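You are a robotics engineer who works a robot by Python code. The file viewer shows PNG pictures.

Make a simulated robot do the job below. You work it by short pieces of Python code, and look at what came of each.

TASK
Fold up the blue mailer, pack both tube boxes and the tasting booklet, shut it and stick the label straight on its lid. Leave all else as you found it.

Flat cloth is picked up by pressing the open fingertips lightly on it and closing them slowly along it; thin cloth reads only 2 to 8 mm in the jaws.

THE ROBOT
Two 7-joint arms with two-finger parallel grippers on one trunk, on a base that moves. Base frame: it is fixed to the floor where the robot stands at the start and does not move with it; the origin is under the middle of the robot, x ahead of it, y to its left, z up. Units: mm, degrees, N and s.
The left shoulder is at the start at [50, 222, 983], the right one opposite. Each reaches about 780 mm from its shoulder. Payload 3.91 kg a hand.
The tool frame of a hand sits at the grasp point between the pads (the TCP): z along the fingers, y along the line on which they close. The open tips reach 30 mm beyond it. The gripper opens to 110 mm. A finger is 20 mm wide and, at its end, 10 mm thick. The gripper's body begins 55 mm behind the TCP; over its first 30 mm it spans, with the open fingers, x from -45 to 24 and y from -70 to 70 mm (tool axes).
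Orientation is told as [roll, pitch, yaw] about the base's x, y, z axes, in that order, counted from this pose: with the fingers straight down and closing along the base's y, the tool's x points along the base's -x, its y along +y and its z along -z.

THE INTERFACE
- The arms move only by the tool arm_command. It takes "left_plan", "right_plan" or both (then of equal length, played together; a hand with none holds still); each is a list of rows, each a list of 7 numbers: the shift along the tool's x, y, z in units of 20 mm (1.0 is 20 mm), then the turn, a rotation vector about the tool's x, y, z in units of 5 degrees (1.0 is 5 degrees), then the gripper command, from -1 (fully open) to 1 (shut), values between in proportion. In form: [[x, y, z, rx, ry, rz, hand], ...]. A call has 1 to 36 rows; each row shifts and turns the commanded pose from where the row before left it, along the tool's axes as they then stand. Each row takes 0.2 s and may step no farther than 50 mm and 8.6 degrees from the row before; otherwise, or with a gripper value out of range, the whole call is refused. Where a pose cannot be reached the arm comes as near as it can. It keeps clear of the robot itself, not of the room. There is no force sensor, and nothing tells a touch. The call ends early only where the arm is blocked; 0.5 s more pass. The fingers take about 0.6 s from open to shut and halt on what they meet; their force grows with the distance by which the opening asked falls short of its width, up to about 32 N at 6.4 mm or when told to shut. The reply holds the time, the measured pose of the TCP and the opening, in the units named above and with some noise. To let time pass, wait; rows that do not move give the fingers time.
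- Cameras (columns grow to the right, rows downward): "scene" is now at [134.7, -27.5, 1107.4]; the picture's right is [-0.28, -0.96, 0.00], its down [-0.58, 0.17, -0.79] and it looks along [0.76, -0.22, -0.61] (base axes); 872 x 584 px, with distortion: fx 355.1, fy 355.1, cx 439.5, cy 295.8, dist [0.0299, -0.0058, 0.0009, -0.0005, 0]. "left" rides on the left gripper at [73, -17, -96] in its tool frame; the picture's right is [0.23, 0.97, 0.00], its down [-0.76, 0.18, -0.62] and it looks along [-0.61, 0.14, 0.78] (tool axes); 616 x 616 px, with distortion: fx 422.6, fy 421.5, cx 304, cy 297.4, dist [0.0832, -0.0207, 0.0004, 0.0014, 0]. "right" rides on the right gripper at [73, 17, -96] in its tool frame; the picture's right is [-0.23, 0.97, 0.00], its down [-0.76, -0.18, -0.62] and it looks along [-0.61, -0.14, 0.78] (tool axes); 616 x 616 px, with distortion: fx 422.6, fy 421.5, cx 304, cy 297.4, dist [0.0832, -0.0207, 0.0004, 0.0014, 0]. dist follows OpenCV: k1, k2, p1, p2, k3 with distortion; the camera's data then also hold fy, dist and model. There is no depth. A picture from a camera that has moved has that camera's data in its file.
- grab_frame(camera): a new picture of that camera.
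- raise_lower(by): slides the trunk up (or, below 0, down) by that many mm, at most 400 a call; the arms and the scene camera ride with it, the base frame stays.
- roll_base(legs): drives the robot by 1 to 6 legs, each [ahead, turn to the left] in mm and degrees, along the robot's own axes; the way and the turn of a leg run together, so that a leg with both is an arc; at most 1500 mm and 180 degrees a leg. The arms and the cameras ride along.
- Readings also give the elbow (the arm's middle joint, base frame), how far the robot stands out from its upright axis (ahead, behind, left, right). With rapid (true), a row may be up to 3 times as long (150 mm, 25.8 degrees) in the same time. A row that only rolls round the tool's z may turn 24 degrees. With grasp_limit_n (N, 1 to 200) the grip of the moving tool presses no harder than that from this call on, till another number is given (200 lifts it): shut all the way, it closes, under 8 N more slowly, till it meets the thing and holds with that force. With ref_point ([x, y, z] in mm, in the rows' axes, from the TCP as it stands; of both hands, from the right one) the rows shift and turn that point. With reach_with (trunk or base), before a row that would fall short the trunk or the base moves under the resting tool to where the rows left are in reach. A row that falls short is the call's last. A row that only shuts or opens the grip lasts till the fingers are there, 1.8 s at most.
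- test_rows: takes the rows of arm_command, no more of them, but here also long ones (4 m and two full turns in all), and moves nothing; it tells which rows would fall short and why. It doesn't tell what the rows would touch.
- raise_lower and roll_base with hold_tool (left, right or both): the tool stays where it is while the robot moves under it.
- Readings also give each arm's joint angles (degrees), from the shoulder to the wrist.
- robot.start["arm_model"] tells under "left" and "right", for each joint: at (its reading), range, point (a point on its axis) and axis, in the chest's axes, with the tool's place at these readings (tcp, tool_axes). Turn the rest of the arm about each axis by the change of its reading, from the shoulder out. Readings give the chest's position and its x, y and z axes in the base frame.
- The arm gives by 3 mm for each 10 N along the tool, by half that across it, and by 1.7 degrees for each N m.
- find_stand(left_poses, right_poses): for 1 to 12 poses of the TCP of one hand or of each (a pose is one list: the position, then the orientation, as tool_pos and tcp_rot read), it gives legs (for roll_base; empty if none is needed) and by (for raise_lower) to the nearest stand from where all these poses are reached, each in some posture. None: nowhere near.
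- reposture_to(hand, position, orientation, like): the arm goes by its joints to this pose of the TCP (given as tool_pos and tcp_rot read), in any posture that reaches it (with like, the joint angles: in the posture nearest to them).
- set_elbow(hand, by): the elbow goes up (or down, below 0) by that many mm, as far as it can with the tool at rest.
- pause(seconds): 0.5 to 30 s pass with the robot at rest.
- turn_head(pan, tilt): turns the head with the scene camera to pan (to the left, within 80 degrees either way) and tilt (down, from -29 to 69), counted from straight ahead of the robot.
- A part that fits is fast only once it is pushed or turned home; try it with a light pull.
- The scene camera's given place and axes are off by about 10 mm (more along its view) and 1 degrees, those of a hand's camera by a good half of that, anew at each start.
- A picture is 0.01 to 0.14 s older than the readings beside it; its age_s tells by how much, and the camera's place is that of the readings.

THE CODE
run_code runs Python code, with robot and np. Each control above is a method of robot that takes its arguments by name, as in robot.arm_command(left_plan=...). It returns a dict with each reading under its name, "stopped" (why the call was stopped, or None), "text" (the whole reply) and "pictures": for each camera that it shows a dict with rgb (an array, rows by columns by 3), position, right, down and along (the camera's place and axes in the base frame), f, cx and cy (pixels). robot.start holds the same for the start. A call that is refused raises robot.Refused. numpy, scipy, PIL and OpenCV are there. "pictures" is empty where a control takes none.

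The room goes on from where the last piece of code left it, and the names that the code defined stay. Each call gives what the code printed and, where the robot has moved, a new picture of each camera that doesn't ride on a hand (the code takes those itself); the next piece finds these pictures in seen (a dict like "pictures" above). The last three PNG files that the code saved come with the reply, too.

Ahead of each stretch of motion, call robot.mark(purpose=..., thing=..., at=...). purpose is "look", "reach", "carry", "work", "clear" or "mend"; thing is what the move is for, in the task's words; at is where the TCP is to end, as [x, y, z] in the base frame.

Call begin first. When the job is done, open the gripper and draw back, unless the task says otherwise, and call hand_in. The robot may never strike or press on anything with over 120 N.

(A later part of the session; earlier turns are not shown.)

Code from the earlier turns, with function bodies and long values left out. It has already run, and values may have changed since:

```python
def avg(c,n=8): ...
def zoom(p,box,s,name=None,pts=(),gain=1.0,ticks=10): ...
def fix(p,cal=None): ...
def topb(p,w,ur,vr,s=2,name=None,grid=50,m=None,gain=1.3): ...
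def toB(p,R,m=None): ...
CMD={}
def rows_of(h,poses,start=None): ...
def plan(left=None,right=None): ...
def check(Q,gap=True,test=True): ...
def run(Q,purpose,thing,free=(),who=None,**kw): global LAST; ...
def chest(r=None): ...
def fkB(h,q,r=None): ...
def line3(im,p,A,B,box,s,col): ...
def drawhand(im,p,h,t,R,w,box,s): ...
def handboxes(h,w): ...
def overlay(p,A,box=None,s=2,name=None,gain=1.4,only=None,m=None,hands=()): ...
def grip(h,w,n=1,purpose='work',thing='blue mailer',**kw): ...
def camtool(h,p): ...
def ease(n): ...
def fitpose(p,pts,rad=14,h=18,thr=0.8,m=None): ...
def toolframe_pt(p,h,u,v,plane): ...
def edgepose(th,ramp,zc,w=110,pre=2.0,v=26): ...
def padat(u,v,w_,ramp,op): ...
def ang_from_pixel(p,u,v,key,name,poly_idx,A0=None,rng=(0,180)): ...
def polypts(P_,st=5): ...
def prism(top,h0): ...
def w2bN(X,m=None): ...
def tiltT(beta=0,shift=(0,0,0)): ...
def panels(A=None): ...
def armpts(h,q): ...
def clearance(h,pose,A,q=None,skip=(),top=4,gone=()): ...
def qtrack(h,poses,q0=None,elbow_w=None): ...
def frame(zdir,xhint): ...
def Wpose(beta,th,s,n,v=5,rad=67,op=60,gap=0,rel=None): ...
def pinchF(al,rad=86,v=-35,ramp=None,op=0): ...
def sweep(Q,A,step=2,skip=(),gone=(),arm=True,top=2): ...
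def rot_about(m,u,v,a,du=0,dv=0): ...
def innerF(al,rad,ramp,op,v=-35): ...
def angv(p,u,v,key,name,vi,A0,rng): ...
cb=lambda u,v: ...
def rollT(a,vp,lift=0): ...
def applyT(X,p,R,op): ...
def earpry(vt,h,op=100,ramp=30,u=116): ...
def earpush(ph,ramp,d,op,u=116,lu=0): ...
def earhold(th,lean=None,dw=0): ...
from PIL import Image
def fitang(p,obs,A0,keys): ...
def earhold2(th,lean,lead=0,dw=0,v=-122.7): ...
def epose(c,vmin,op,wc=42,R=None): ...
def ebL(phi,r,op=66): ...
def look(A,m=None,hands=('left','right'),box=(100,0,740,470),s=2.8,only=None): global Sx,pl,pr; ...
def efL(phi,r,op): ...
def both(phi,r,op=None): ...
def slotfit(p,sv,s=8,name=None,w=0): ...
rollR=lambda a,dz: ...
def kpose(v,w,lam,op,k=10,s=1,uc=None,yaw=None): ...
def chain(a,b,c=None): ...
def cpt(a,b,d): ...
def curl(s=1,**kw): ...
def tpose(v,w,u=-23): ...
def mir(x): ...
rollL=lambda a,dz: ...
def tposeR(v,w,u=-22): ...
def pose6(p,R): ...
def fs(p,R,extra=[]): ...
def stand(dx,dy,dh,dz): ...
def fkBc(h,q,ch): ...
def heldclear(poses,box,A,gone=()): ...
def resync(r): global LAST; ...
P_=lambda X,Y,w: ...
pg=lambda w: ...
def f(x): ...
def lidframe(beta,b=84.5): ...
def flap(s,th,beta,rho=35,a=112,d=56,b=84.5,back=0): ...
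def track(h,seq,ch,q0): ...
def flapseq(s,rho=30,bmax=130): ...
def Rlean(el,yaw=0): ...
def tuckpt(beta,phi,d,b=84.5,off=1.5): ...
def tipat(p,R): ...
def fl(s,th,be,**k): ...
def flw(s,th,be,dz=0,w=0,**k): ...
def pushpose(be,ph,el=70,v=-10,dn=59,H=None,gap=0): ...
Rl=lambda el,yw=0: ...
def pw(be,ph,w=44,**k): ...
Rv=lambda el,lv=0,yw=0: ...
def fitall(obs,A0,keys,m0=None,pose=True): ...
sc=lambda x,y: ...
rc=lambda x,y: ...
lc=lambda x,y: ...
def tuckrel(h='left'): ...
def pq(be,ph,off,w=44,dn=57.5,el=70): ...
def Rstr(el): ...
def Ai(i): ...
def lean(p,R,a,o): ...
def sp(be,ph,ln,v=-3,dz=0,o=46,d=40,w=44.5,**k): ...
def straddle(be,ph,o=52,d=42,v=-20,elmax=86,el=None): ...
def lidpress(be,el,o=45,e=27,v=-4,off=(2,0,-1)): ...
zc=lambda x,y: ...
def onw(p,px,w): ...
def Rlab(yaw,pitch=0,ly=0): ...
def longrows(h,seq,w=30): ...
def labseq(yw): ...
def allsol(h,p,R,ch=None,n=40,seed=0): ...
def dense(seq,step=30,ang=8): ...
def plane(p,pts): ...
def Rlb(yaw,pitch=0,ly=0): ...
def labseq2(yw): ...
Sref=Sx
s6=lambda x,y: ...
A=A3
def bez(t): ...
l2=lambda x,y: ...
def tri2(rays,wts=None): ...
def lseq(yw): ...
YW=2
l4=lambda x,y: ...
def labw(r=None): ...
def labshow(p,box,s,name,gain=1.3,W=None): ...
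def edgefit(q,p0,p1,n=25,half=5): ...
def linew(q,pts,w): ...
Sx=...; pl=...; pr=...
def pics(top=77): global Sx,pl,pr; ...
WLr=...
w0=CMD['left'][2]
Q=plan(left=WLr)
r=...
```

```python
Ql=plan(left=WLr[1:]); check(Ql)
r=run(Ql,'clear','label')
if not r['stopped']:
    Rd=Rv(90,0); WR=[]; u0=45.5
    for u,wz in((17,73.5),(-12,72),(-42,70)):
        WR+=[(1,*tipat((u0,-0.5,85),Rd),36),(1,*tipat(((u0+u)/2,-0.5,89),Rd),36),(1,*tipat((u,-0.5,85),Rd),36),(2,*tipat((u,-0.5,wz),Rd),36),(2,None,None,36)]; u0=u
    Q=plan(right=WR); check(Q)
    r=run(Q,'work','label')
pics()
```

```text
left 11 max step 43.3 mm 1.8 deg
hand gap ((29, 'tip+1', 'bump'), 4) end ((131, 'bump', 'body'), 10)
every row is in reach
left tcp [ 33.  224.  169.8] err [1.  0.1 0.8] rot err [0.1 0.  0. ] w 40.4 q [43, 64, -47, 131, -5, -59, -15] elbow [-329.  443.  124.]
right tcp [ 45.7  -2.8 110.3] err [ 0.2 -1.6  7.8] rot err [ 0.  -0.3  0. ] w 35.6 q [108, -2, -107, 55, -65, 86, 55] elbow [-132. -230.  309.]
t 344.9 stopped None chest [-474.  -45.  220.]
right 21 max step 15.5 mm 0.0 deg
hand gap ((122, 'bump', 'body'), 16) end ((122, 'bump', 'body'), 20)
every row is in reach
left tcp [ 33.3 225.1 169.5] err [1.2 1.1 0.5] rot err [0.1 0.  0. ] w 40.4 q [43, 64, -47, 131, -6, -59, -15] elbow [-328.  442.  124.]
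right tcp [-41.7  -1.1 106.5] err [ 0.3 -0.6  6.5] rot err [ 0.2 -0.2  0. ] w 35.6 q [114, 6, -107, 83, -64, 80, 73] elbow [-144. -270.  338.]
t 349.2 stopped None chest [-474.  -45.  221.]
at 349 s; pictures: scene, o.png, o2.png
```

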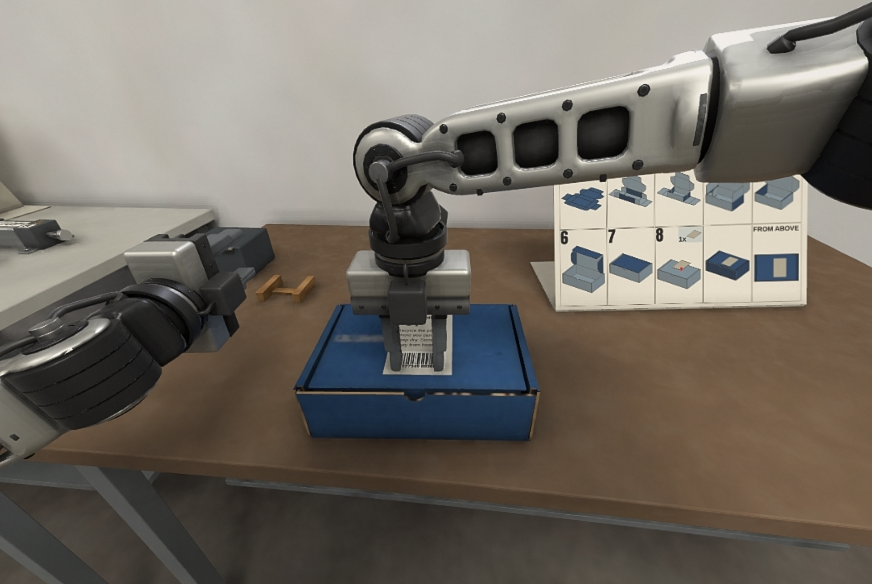

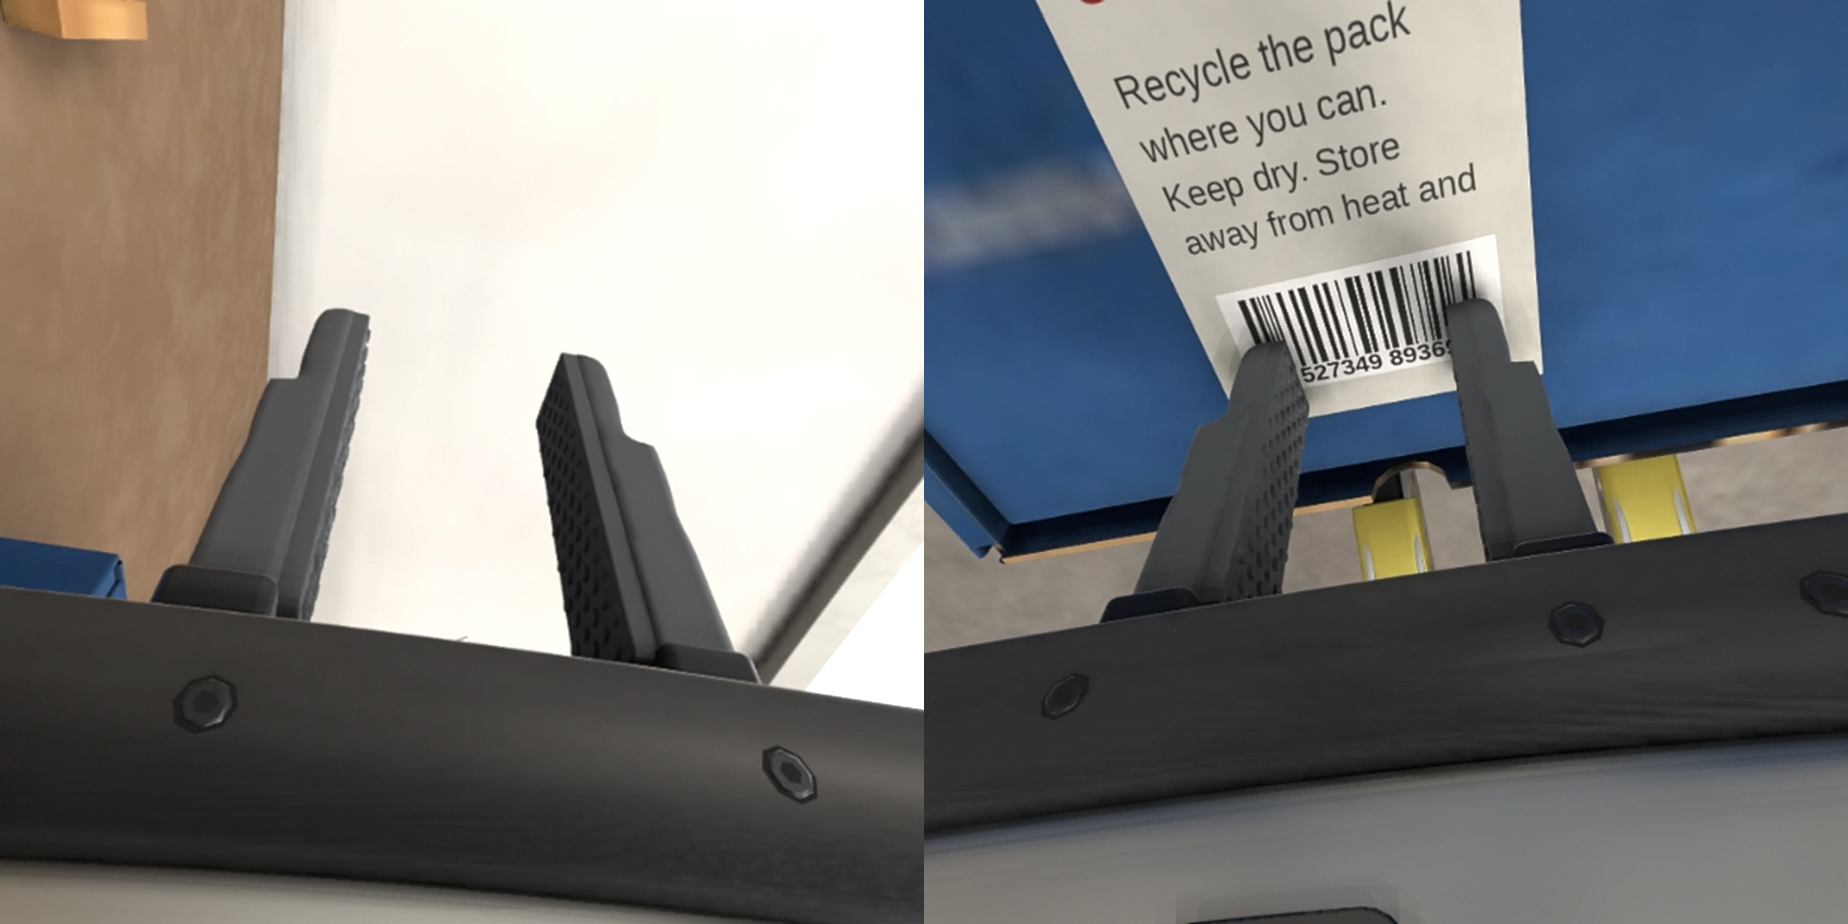

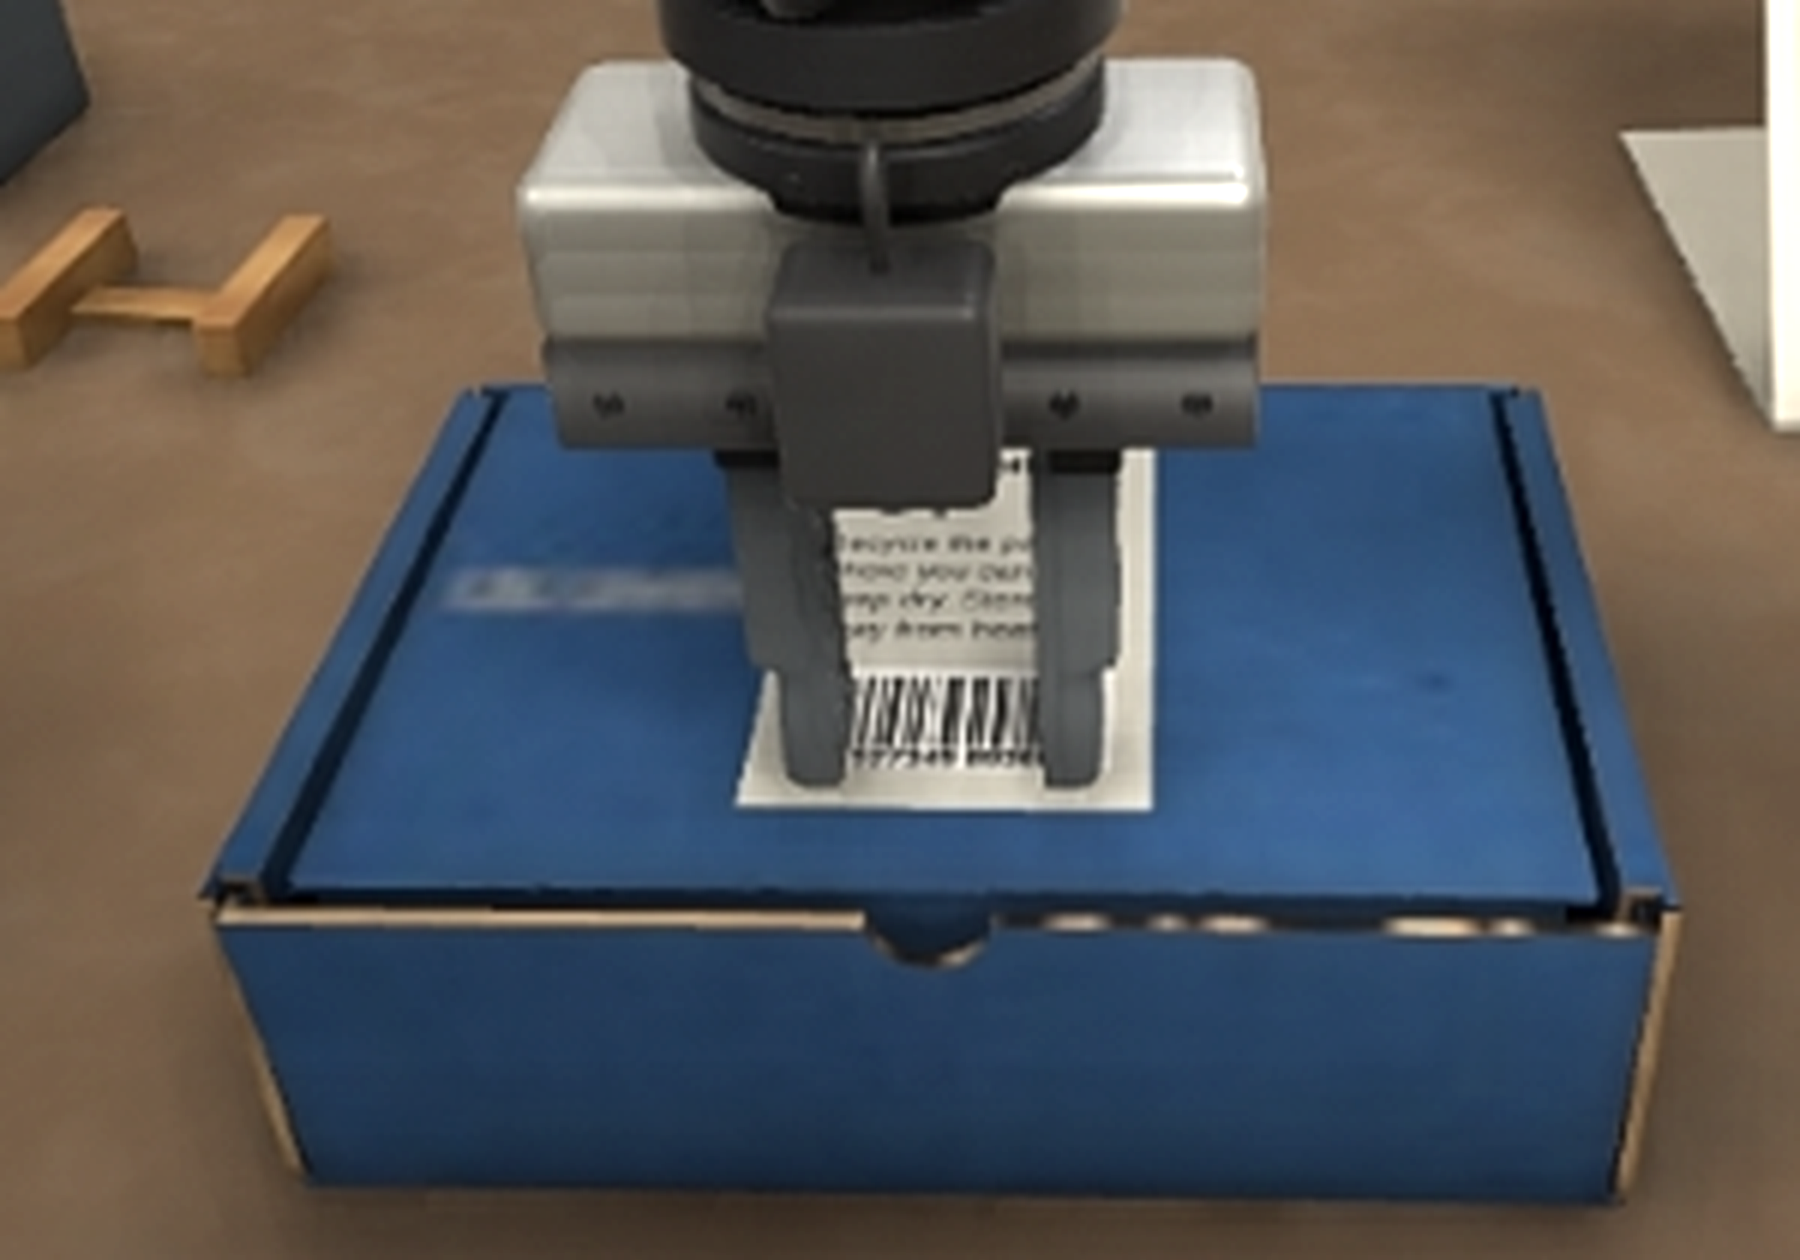

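```python
WR=[(3,*tipat((-42,-6,125),Rv(90,-3)),50),(7,*tipat((-10,-175,215),Rv(88,-22,10)),110)]
pc,Rc=toB(*CMD['left'][:2])
Q=plan(right=WR,left=[(10,pc+[-10,60,20],Rc,110)]); check(Q); sweep(Q,A,step=2)
if 'every row' in robot.test_rows(**{h+'_plan':rows_of(h,Q[h]) for h in Q})['text']:
    r=run(Q,'clear','blue mailer',who='right')
    pl=avg('left',2); pr=avg('right',3); Sx=avg('scene',6)
    zoom(fix(pr),(0,0,616,616),2,'o.png',gain=1.3); zoom(fix(Sx),(260,260,560,460),6,'o2.png',gain=1.3); topb(fix(Sx),78.5,(-100,100),(-140,140),6,'z.png');
```

```text
left 10 max step 9.5 mm 0.0 deg
right 10 max step 40.5 mm 3.1 deg
hand gap ((126, 'bump', 'body'), 0) end ((352, 'bump', 'tip-1'), 9)
every row is in reach
left [(73, 'elbow', 'table', 0), (78, 'upper', 'table', 0), (82, 'body', 'mL', 0), (83, 'body', 'sL', 0), (110, 'bump', 'mL', 4), (110, 'bump', 'sL', 4), (121, 'fin-1', 'table', 9), (123, 'rail', 'table', 9)] q_end [ 40.  79. -42. 131.  -1. -48.  -8.]
right [(6, 'tip+1', 'lid', 0), (7, 'tip-1', 'lid', 0), (23, 'tip+1', 'tuck', 0), (23, 'tip-1', 'tuck', 0), (57, 'tip+1', 'f', 2), (81, 'tip+1', 'iR', 4), (82, 'tip+1', 'dR', 4), (82, 'tip+1', 'mR', 4)] q_end [119.  44. -94.  89. -56.  88.  41.]
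left tcp [ 21.5 283.7 191. ] err [-0.5 -0.2  2. ] rot err [ 0.1  0.  -0.3] w 109.7 q [40, 79, -42, 131, 0, -48, -8] elbow [-381.  467.  176.]
right tcp [  -9.7 -188.6  244.2] err [ 1.4 -2.2  1.5] rot err [-0.3 -0.3  0.2] w 109.7 q [120, 44, -94, 89, -56, 88, 40] elbow [-213. -456.  330.]
t 352.3 stopped None chest [-474.  -45.  220.]
at 352 s; pictures: scene, o.png, o2.png, z.png
```

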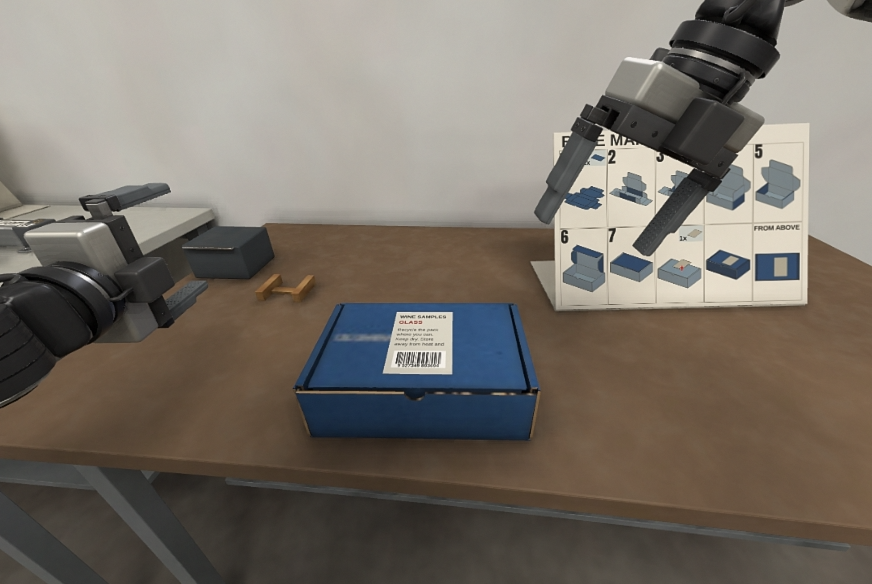

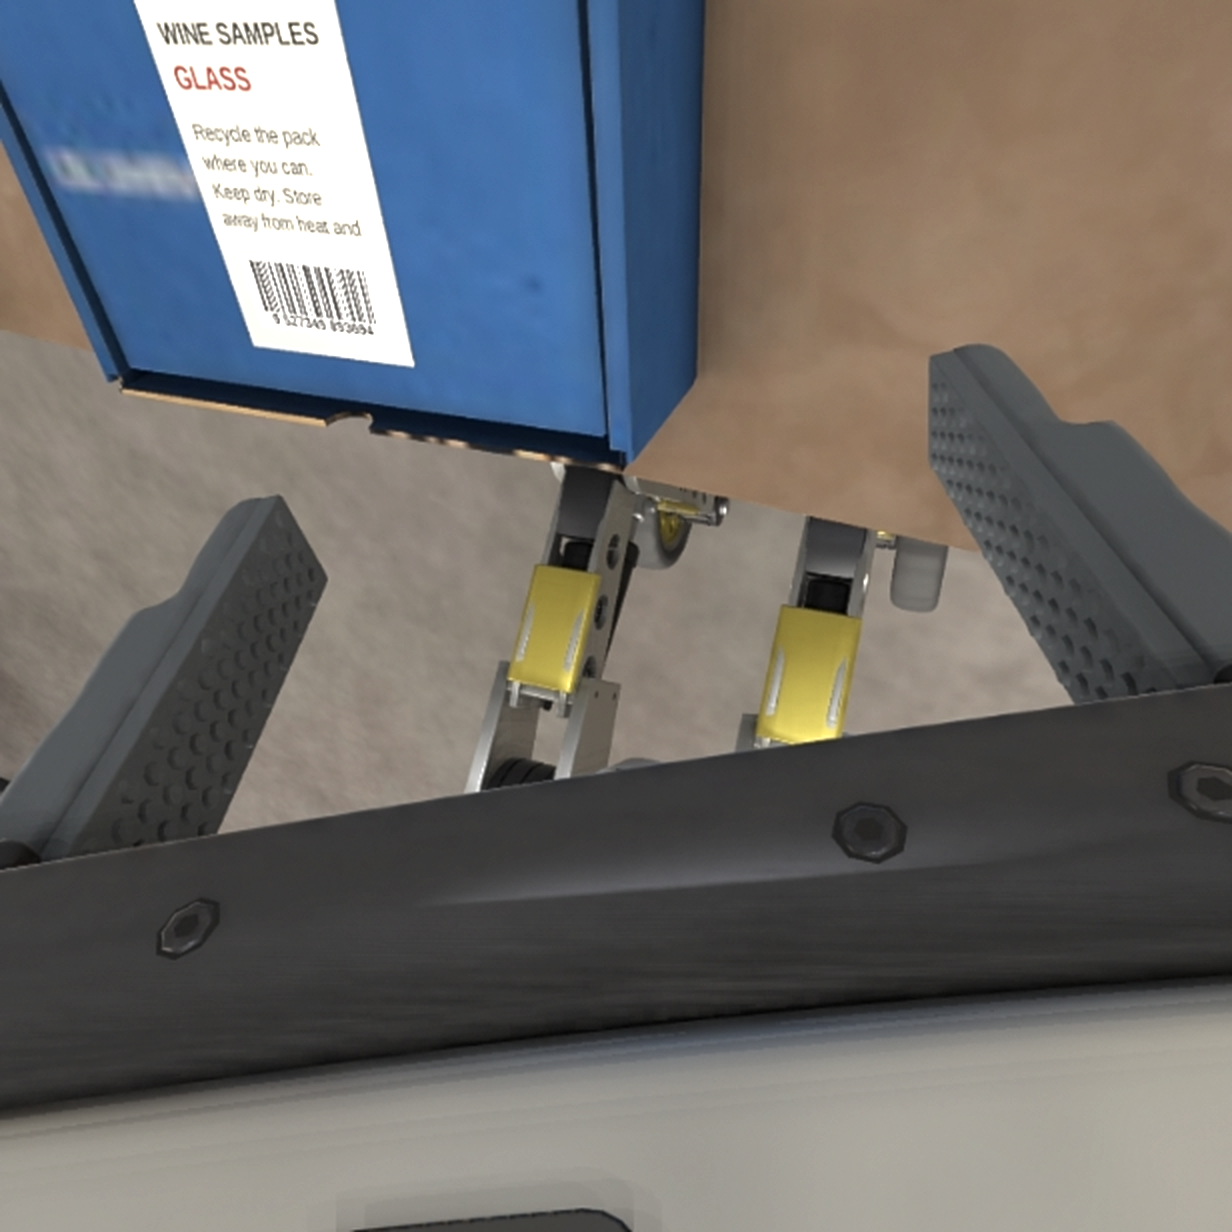

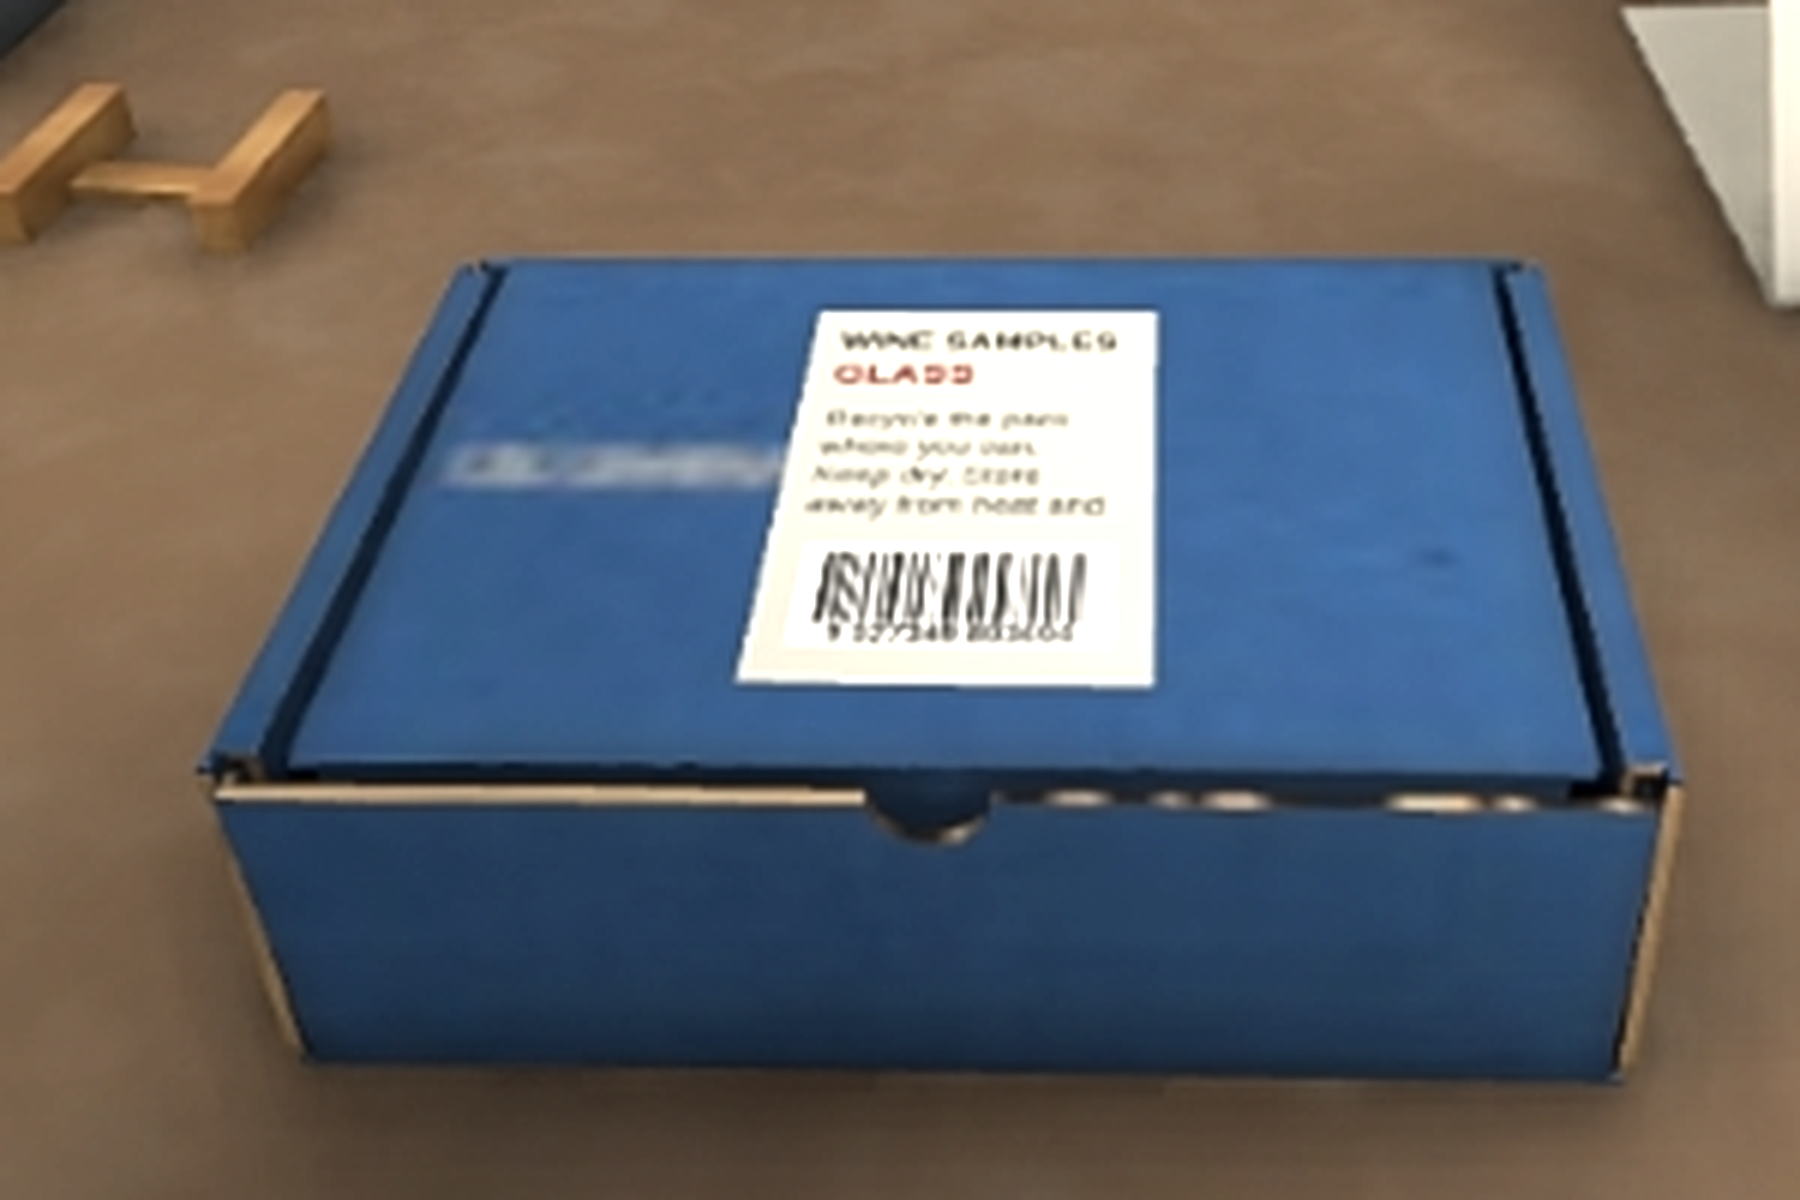

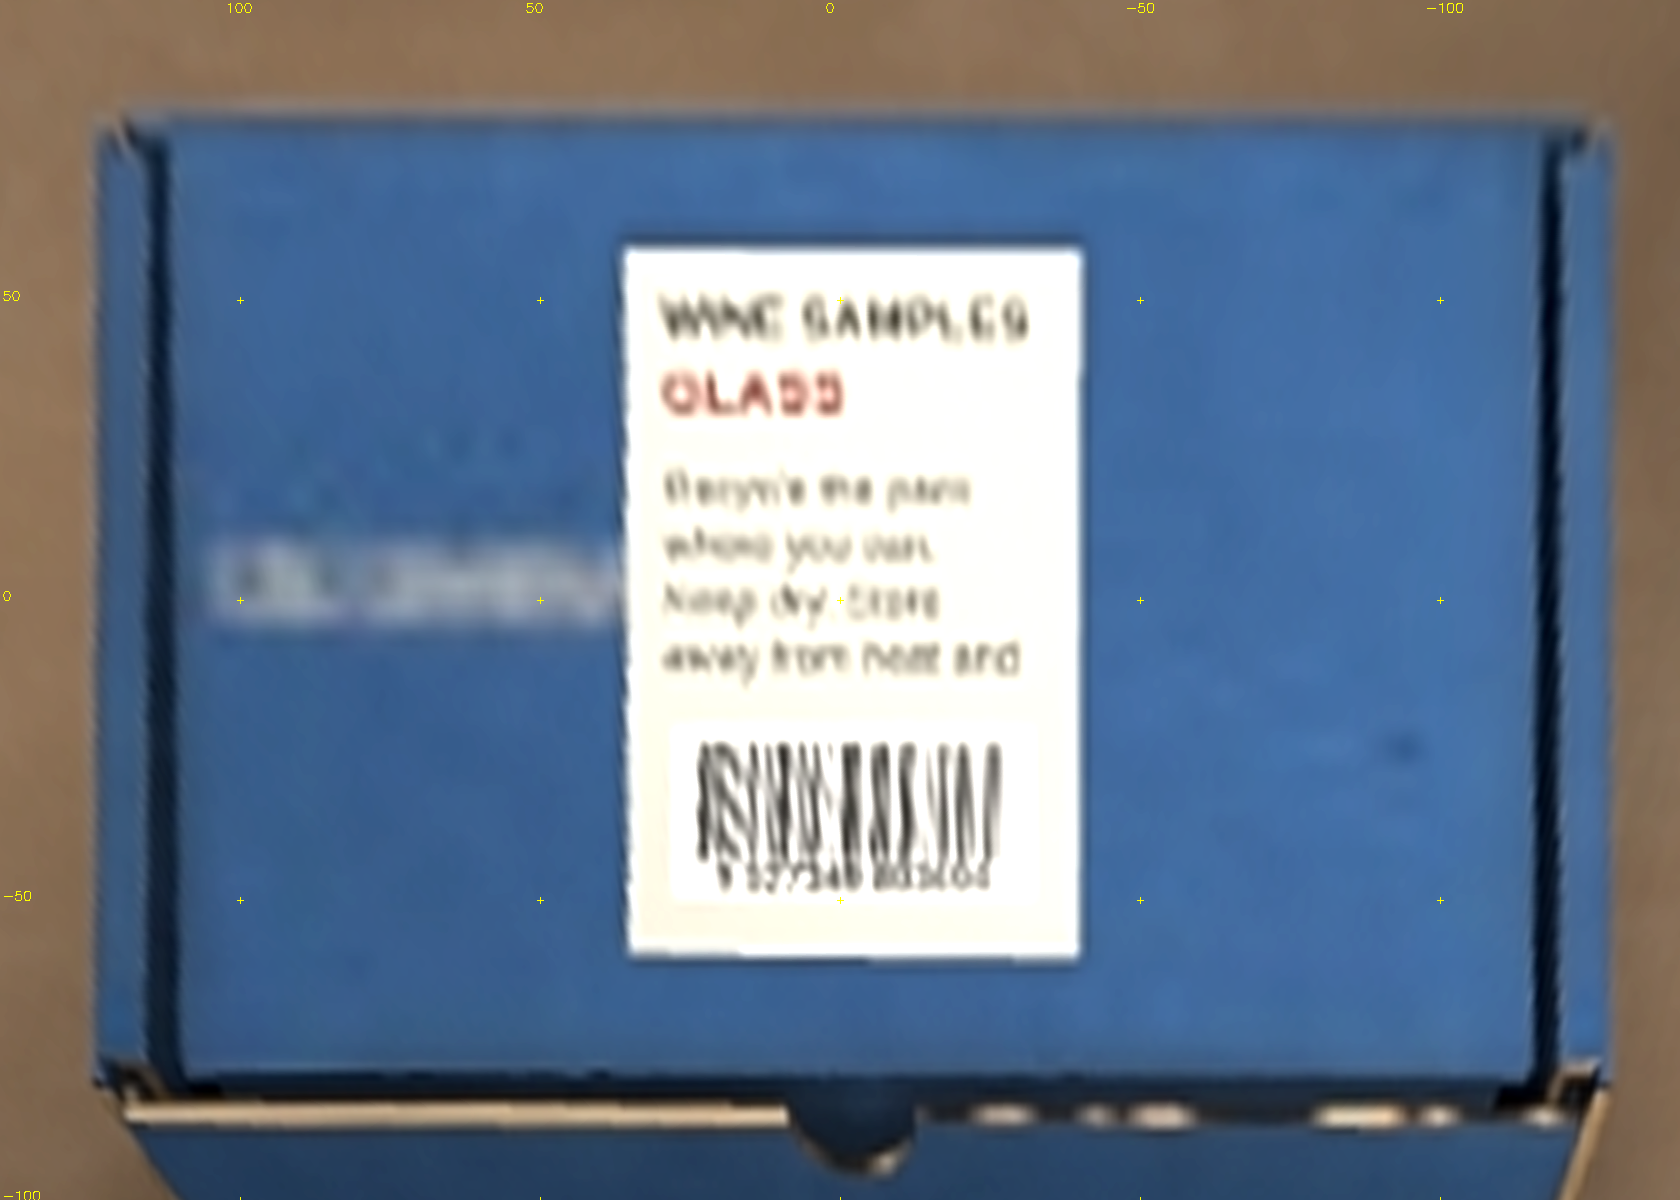

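```python
from PIL import Image
for cam in ("scene","right","left"):
    r = robot.grab_frame(camera=cam)
    p = r["pictures"][cam]
    im = Image.fromarray(np.asarray(p["rgb"]).astype(np.uint8))
    if cam=="scene":
        im = im.resize((im.width*2, im.height*2), Image.LANCZOS)
    im.save(f"final_{cam}.png")
print(r["text"][:1500])
```

```text
taken
at 352 s; pictures: final_scene.png, final_right.png, final_left.png
```

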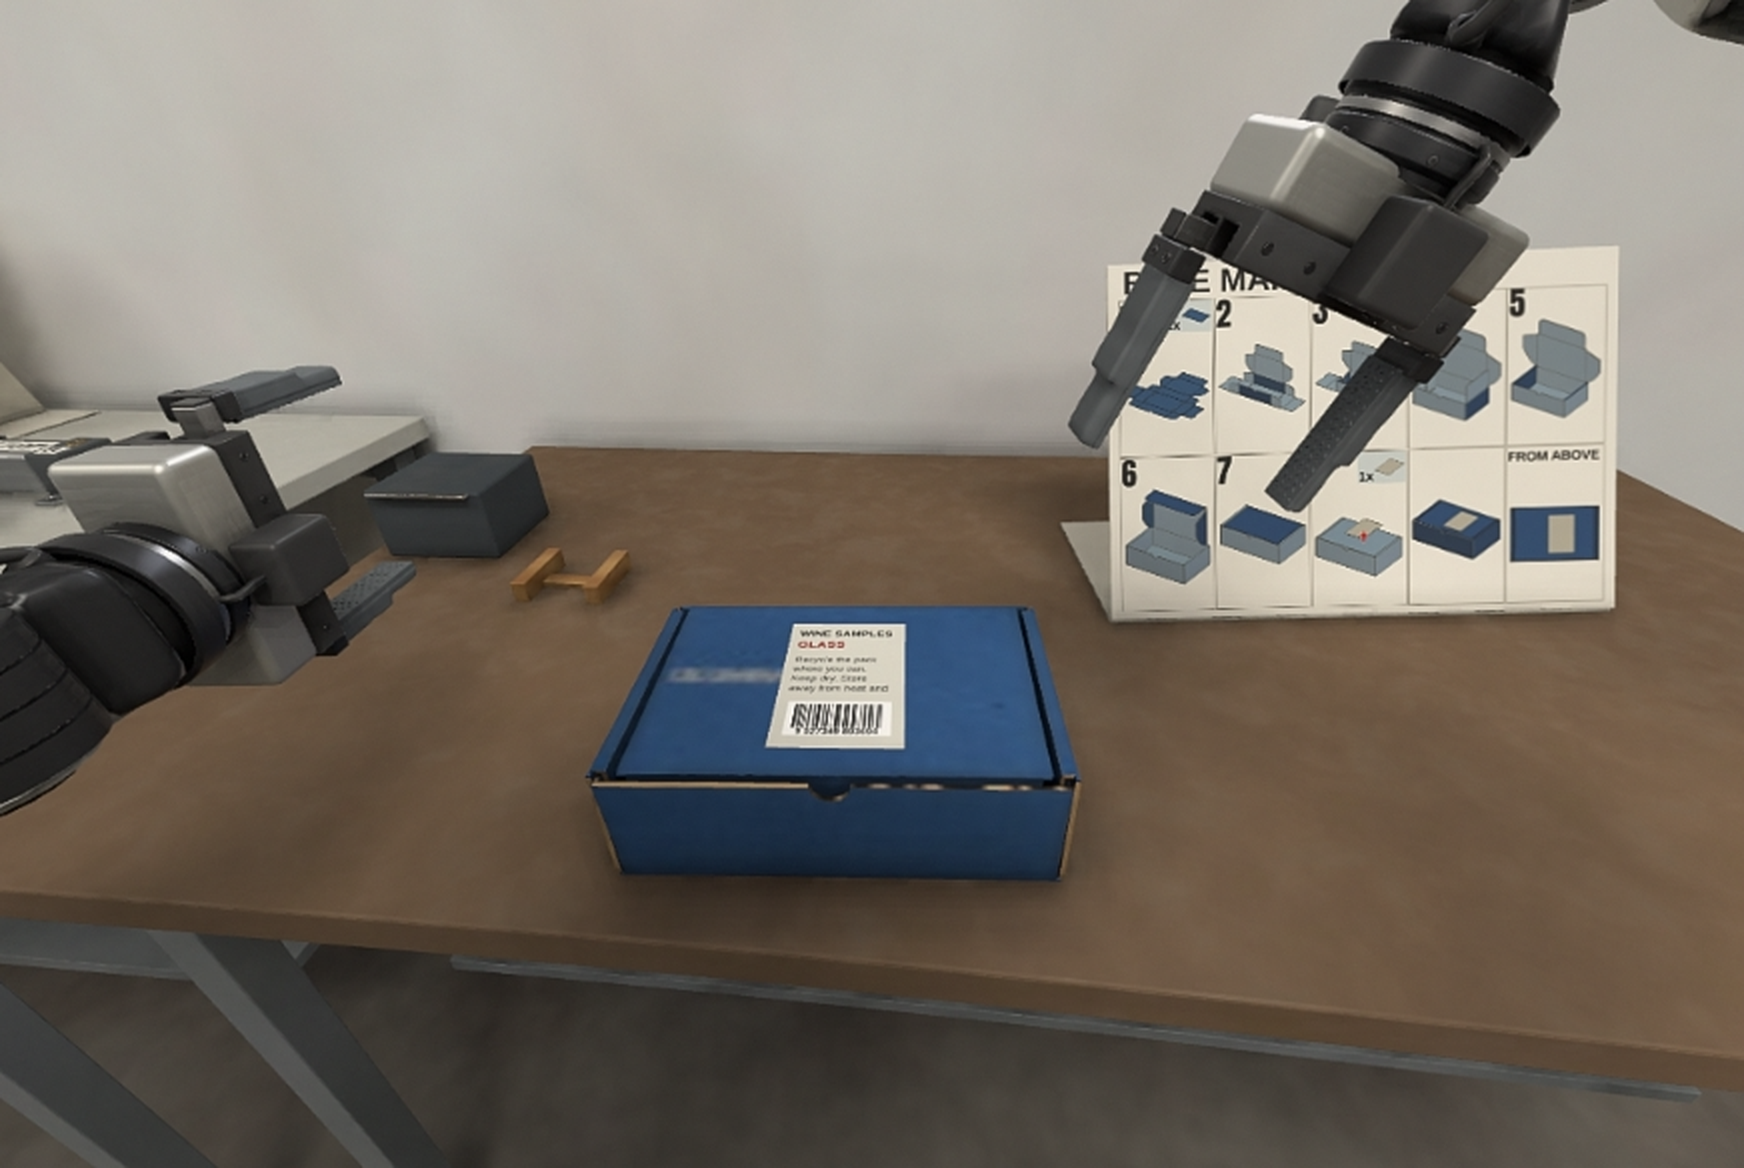

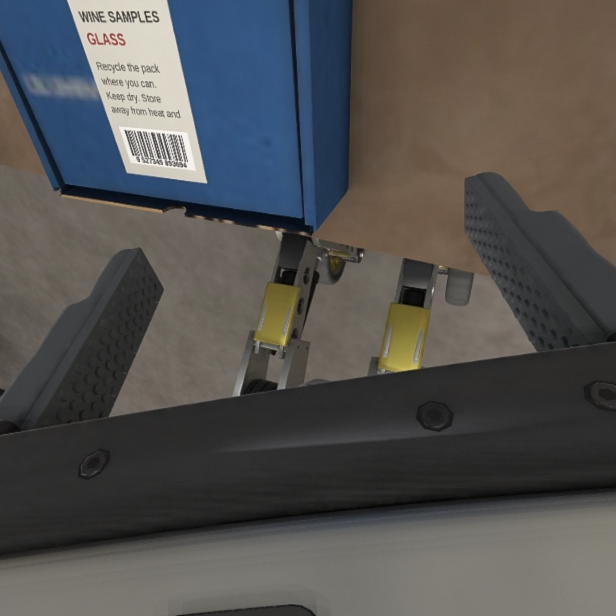

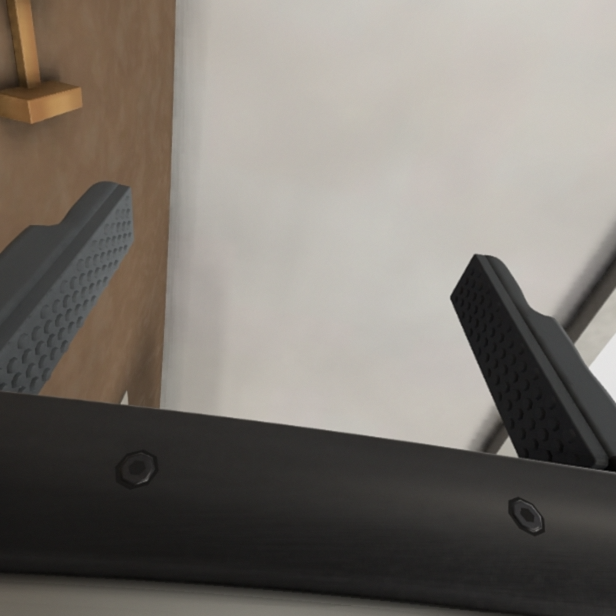

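Request:
hand_in()

```text
Handed in.
```

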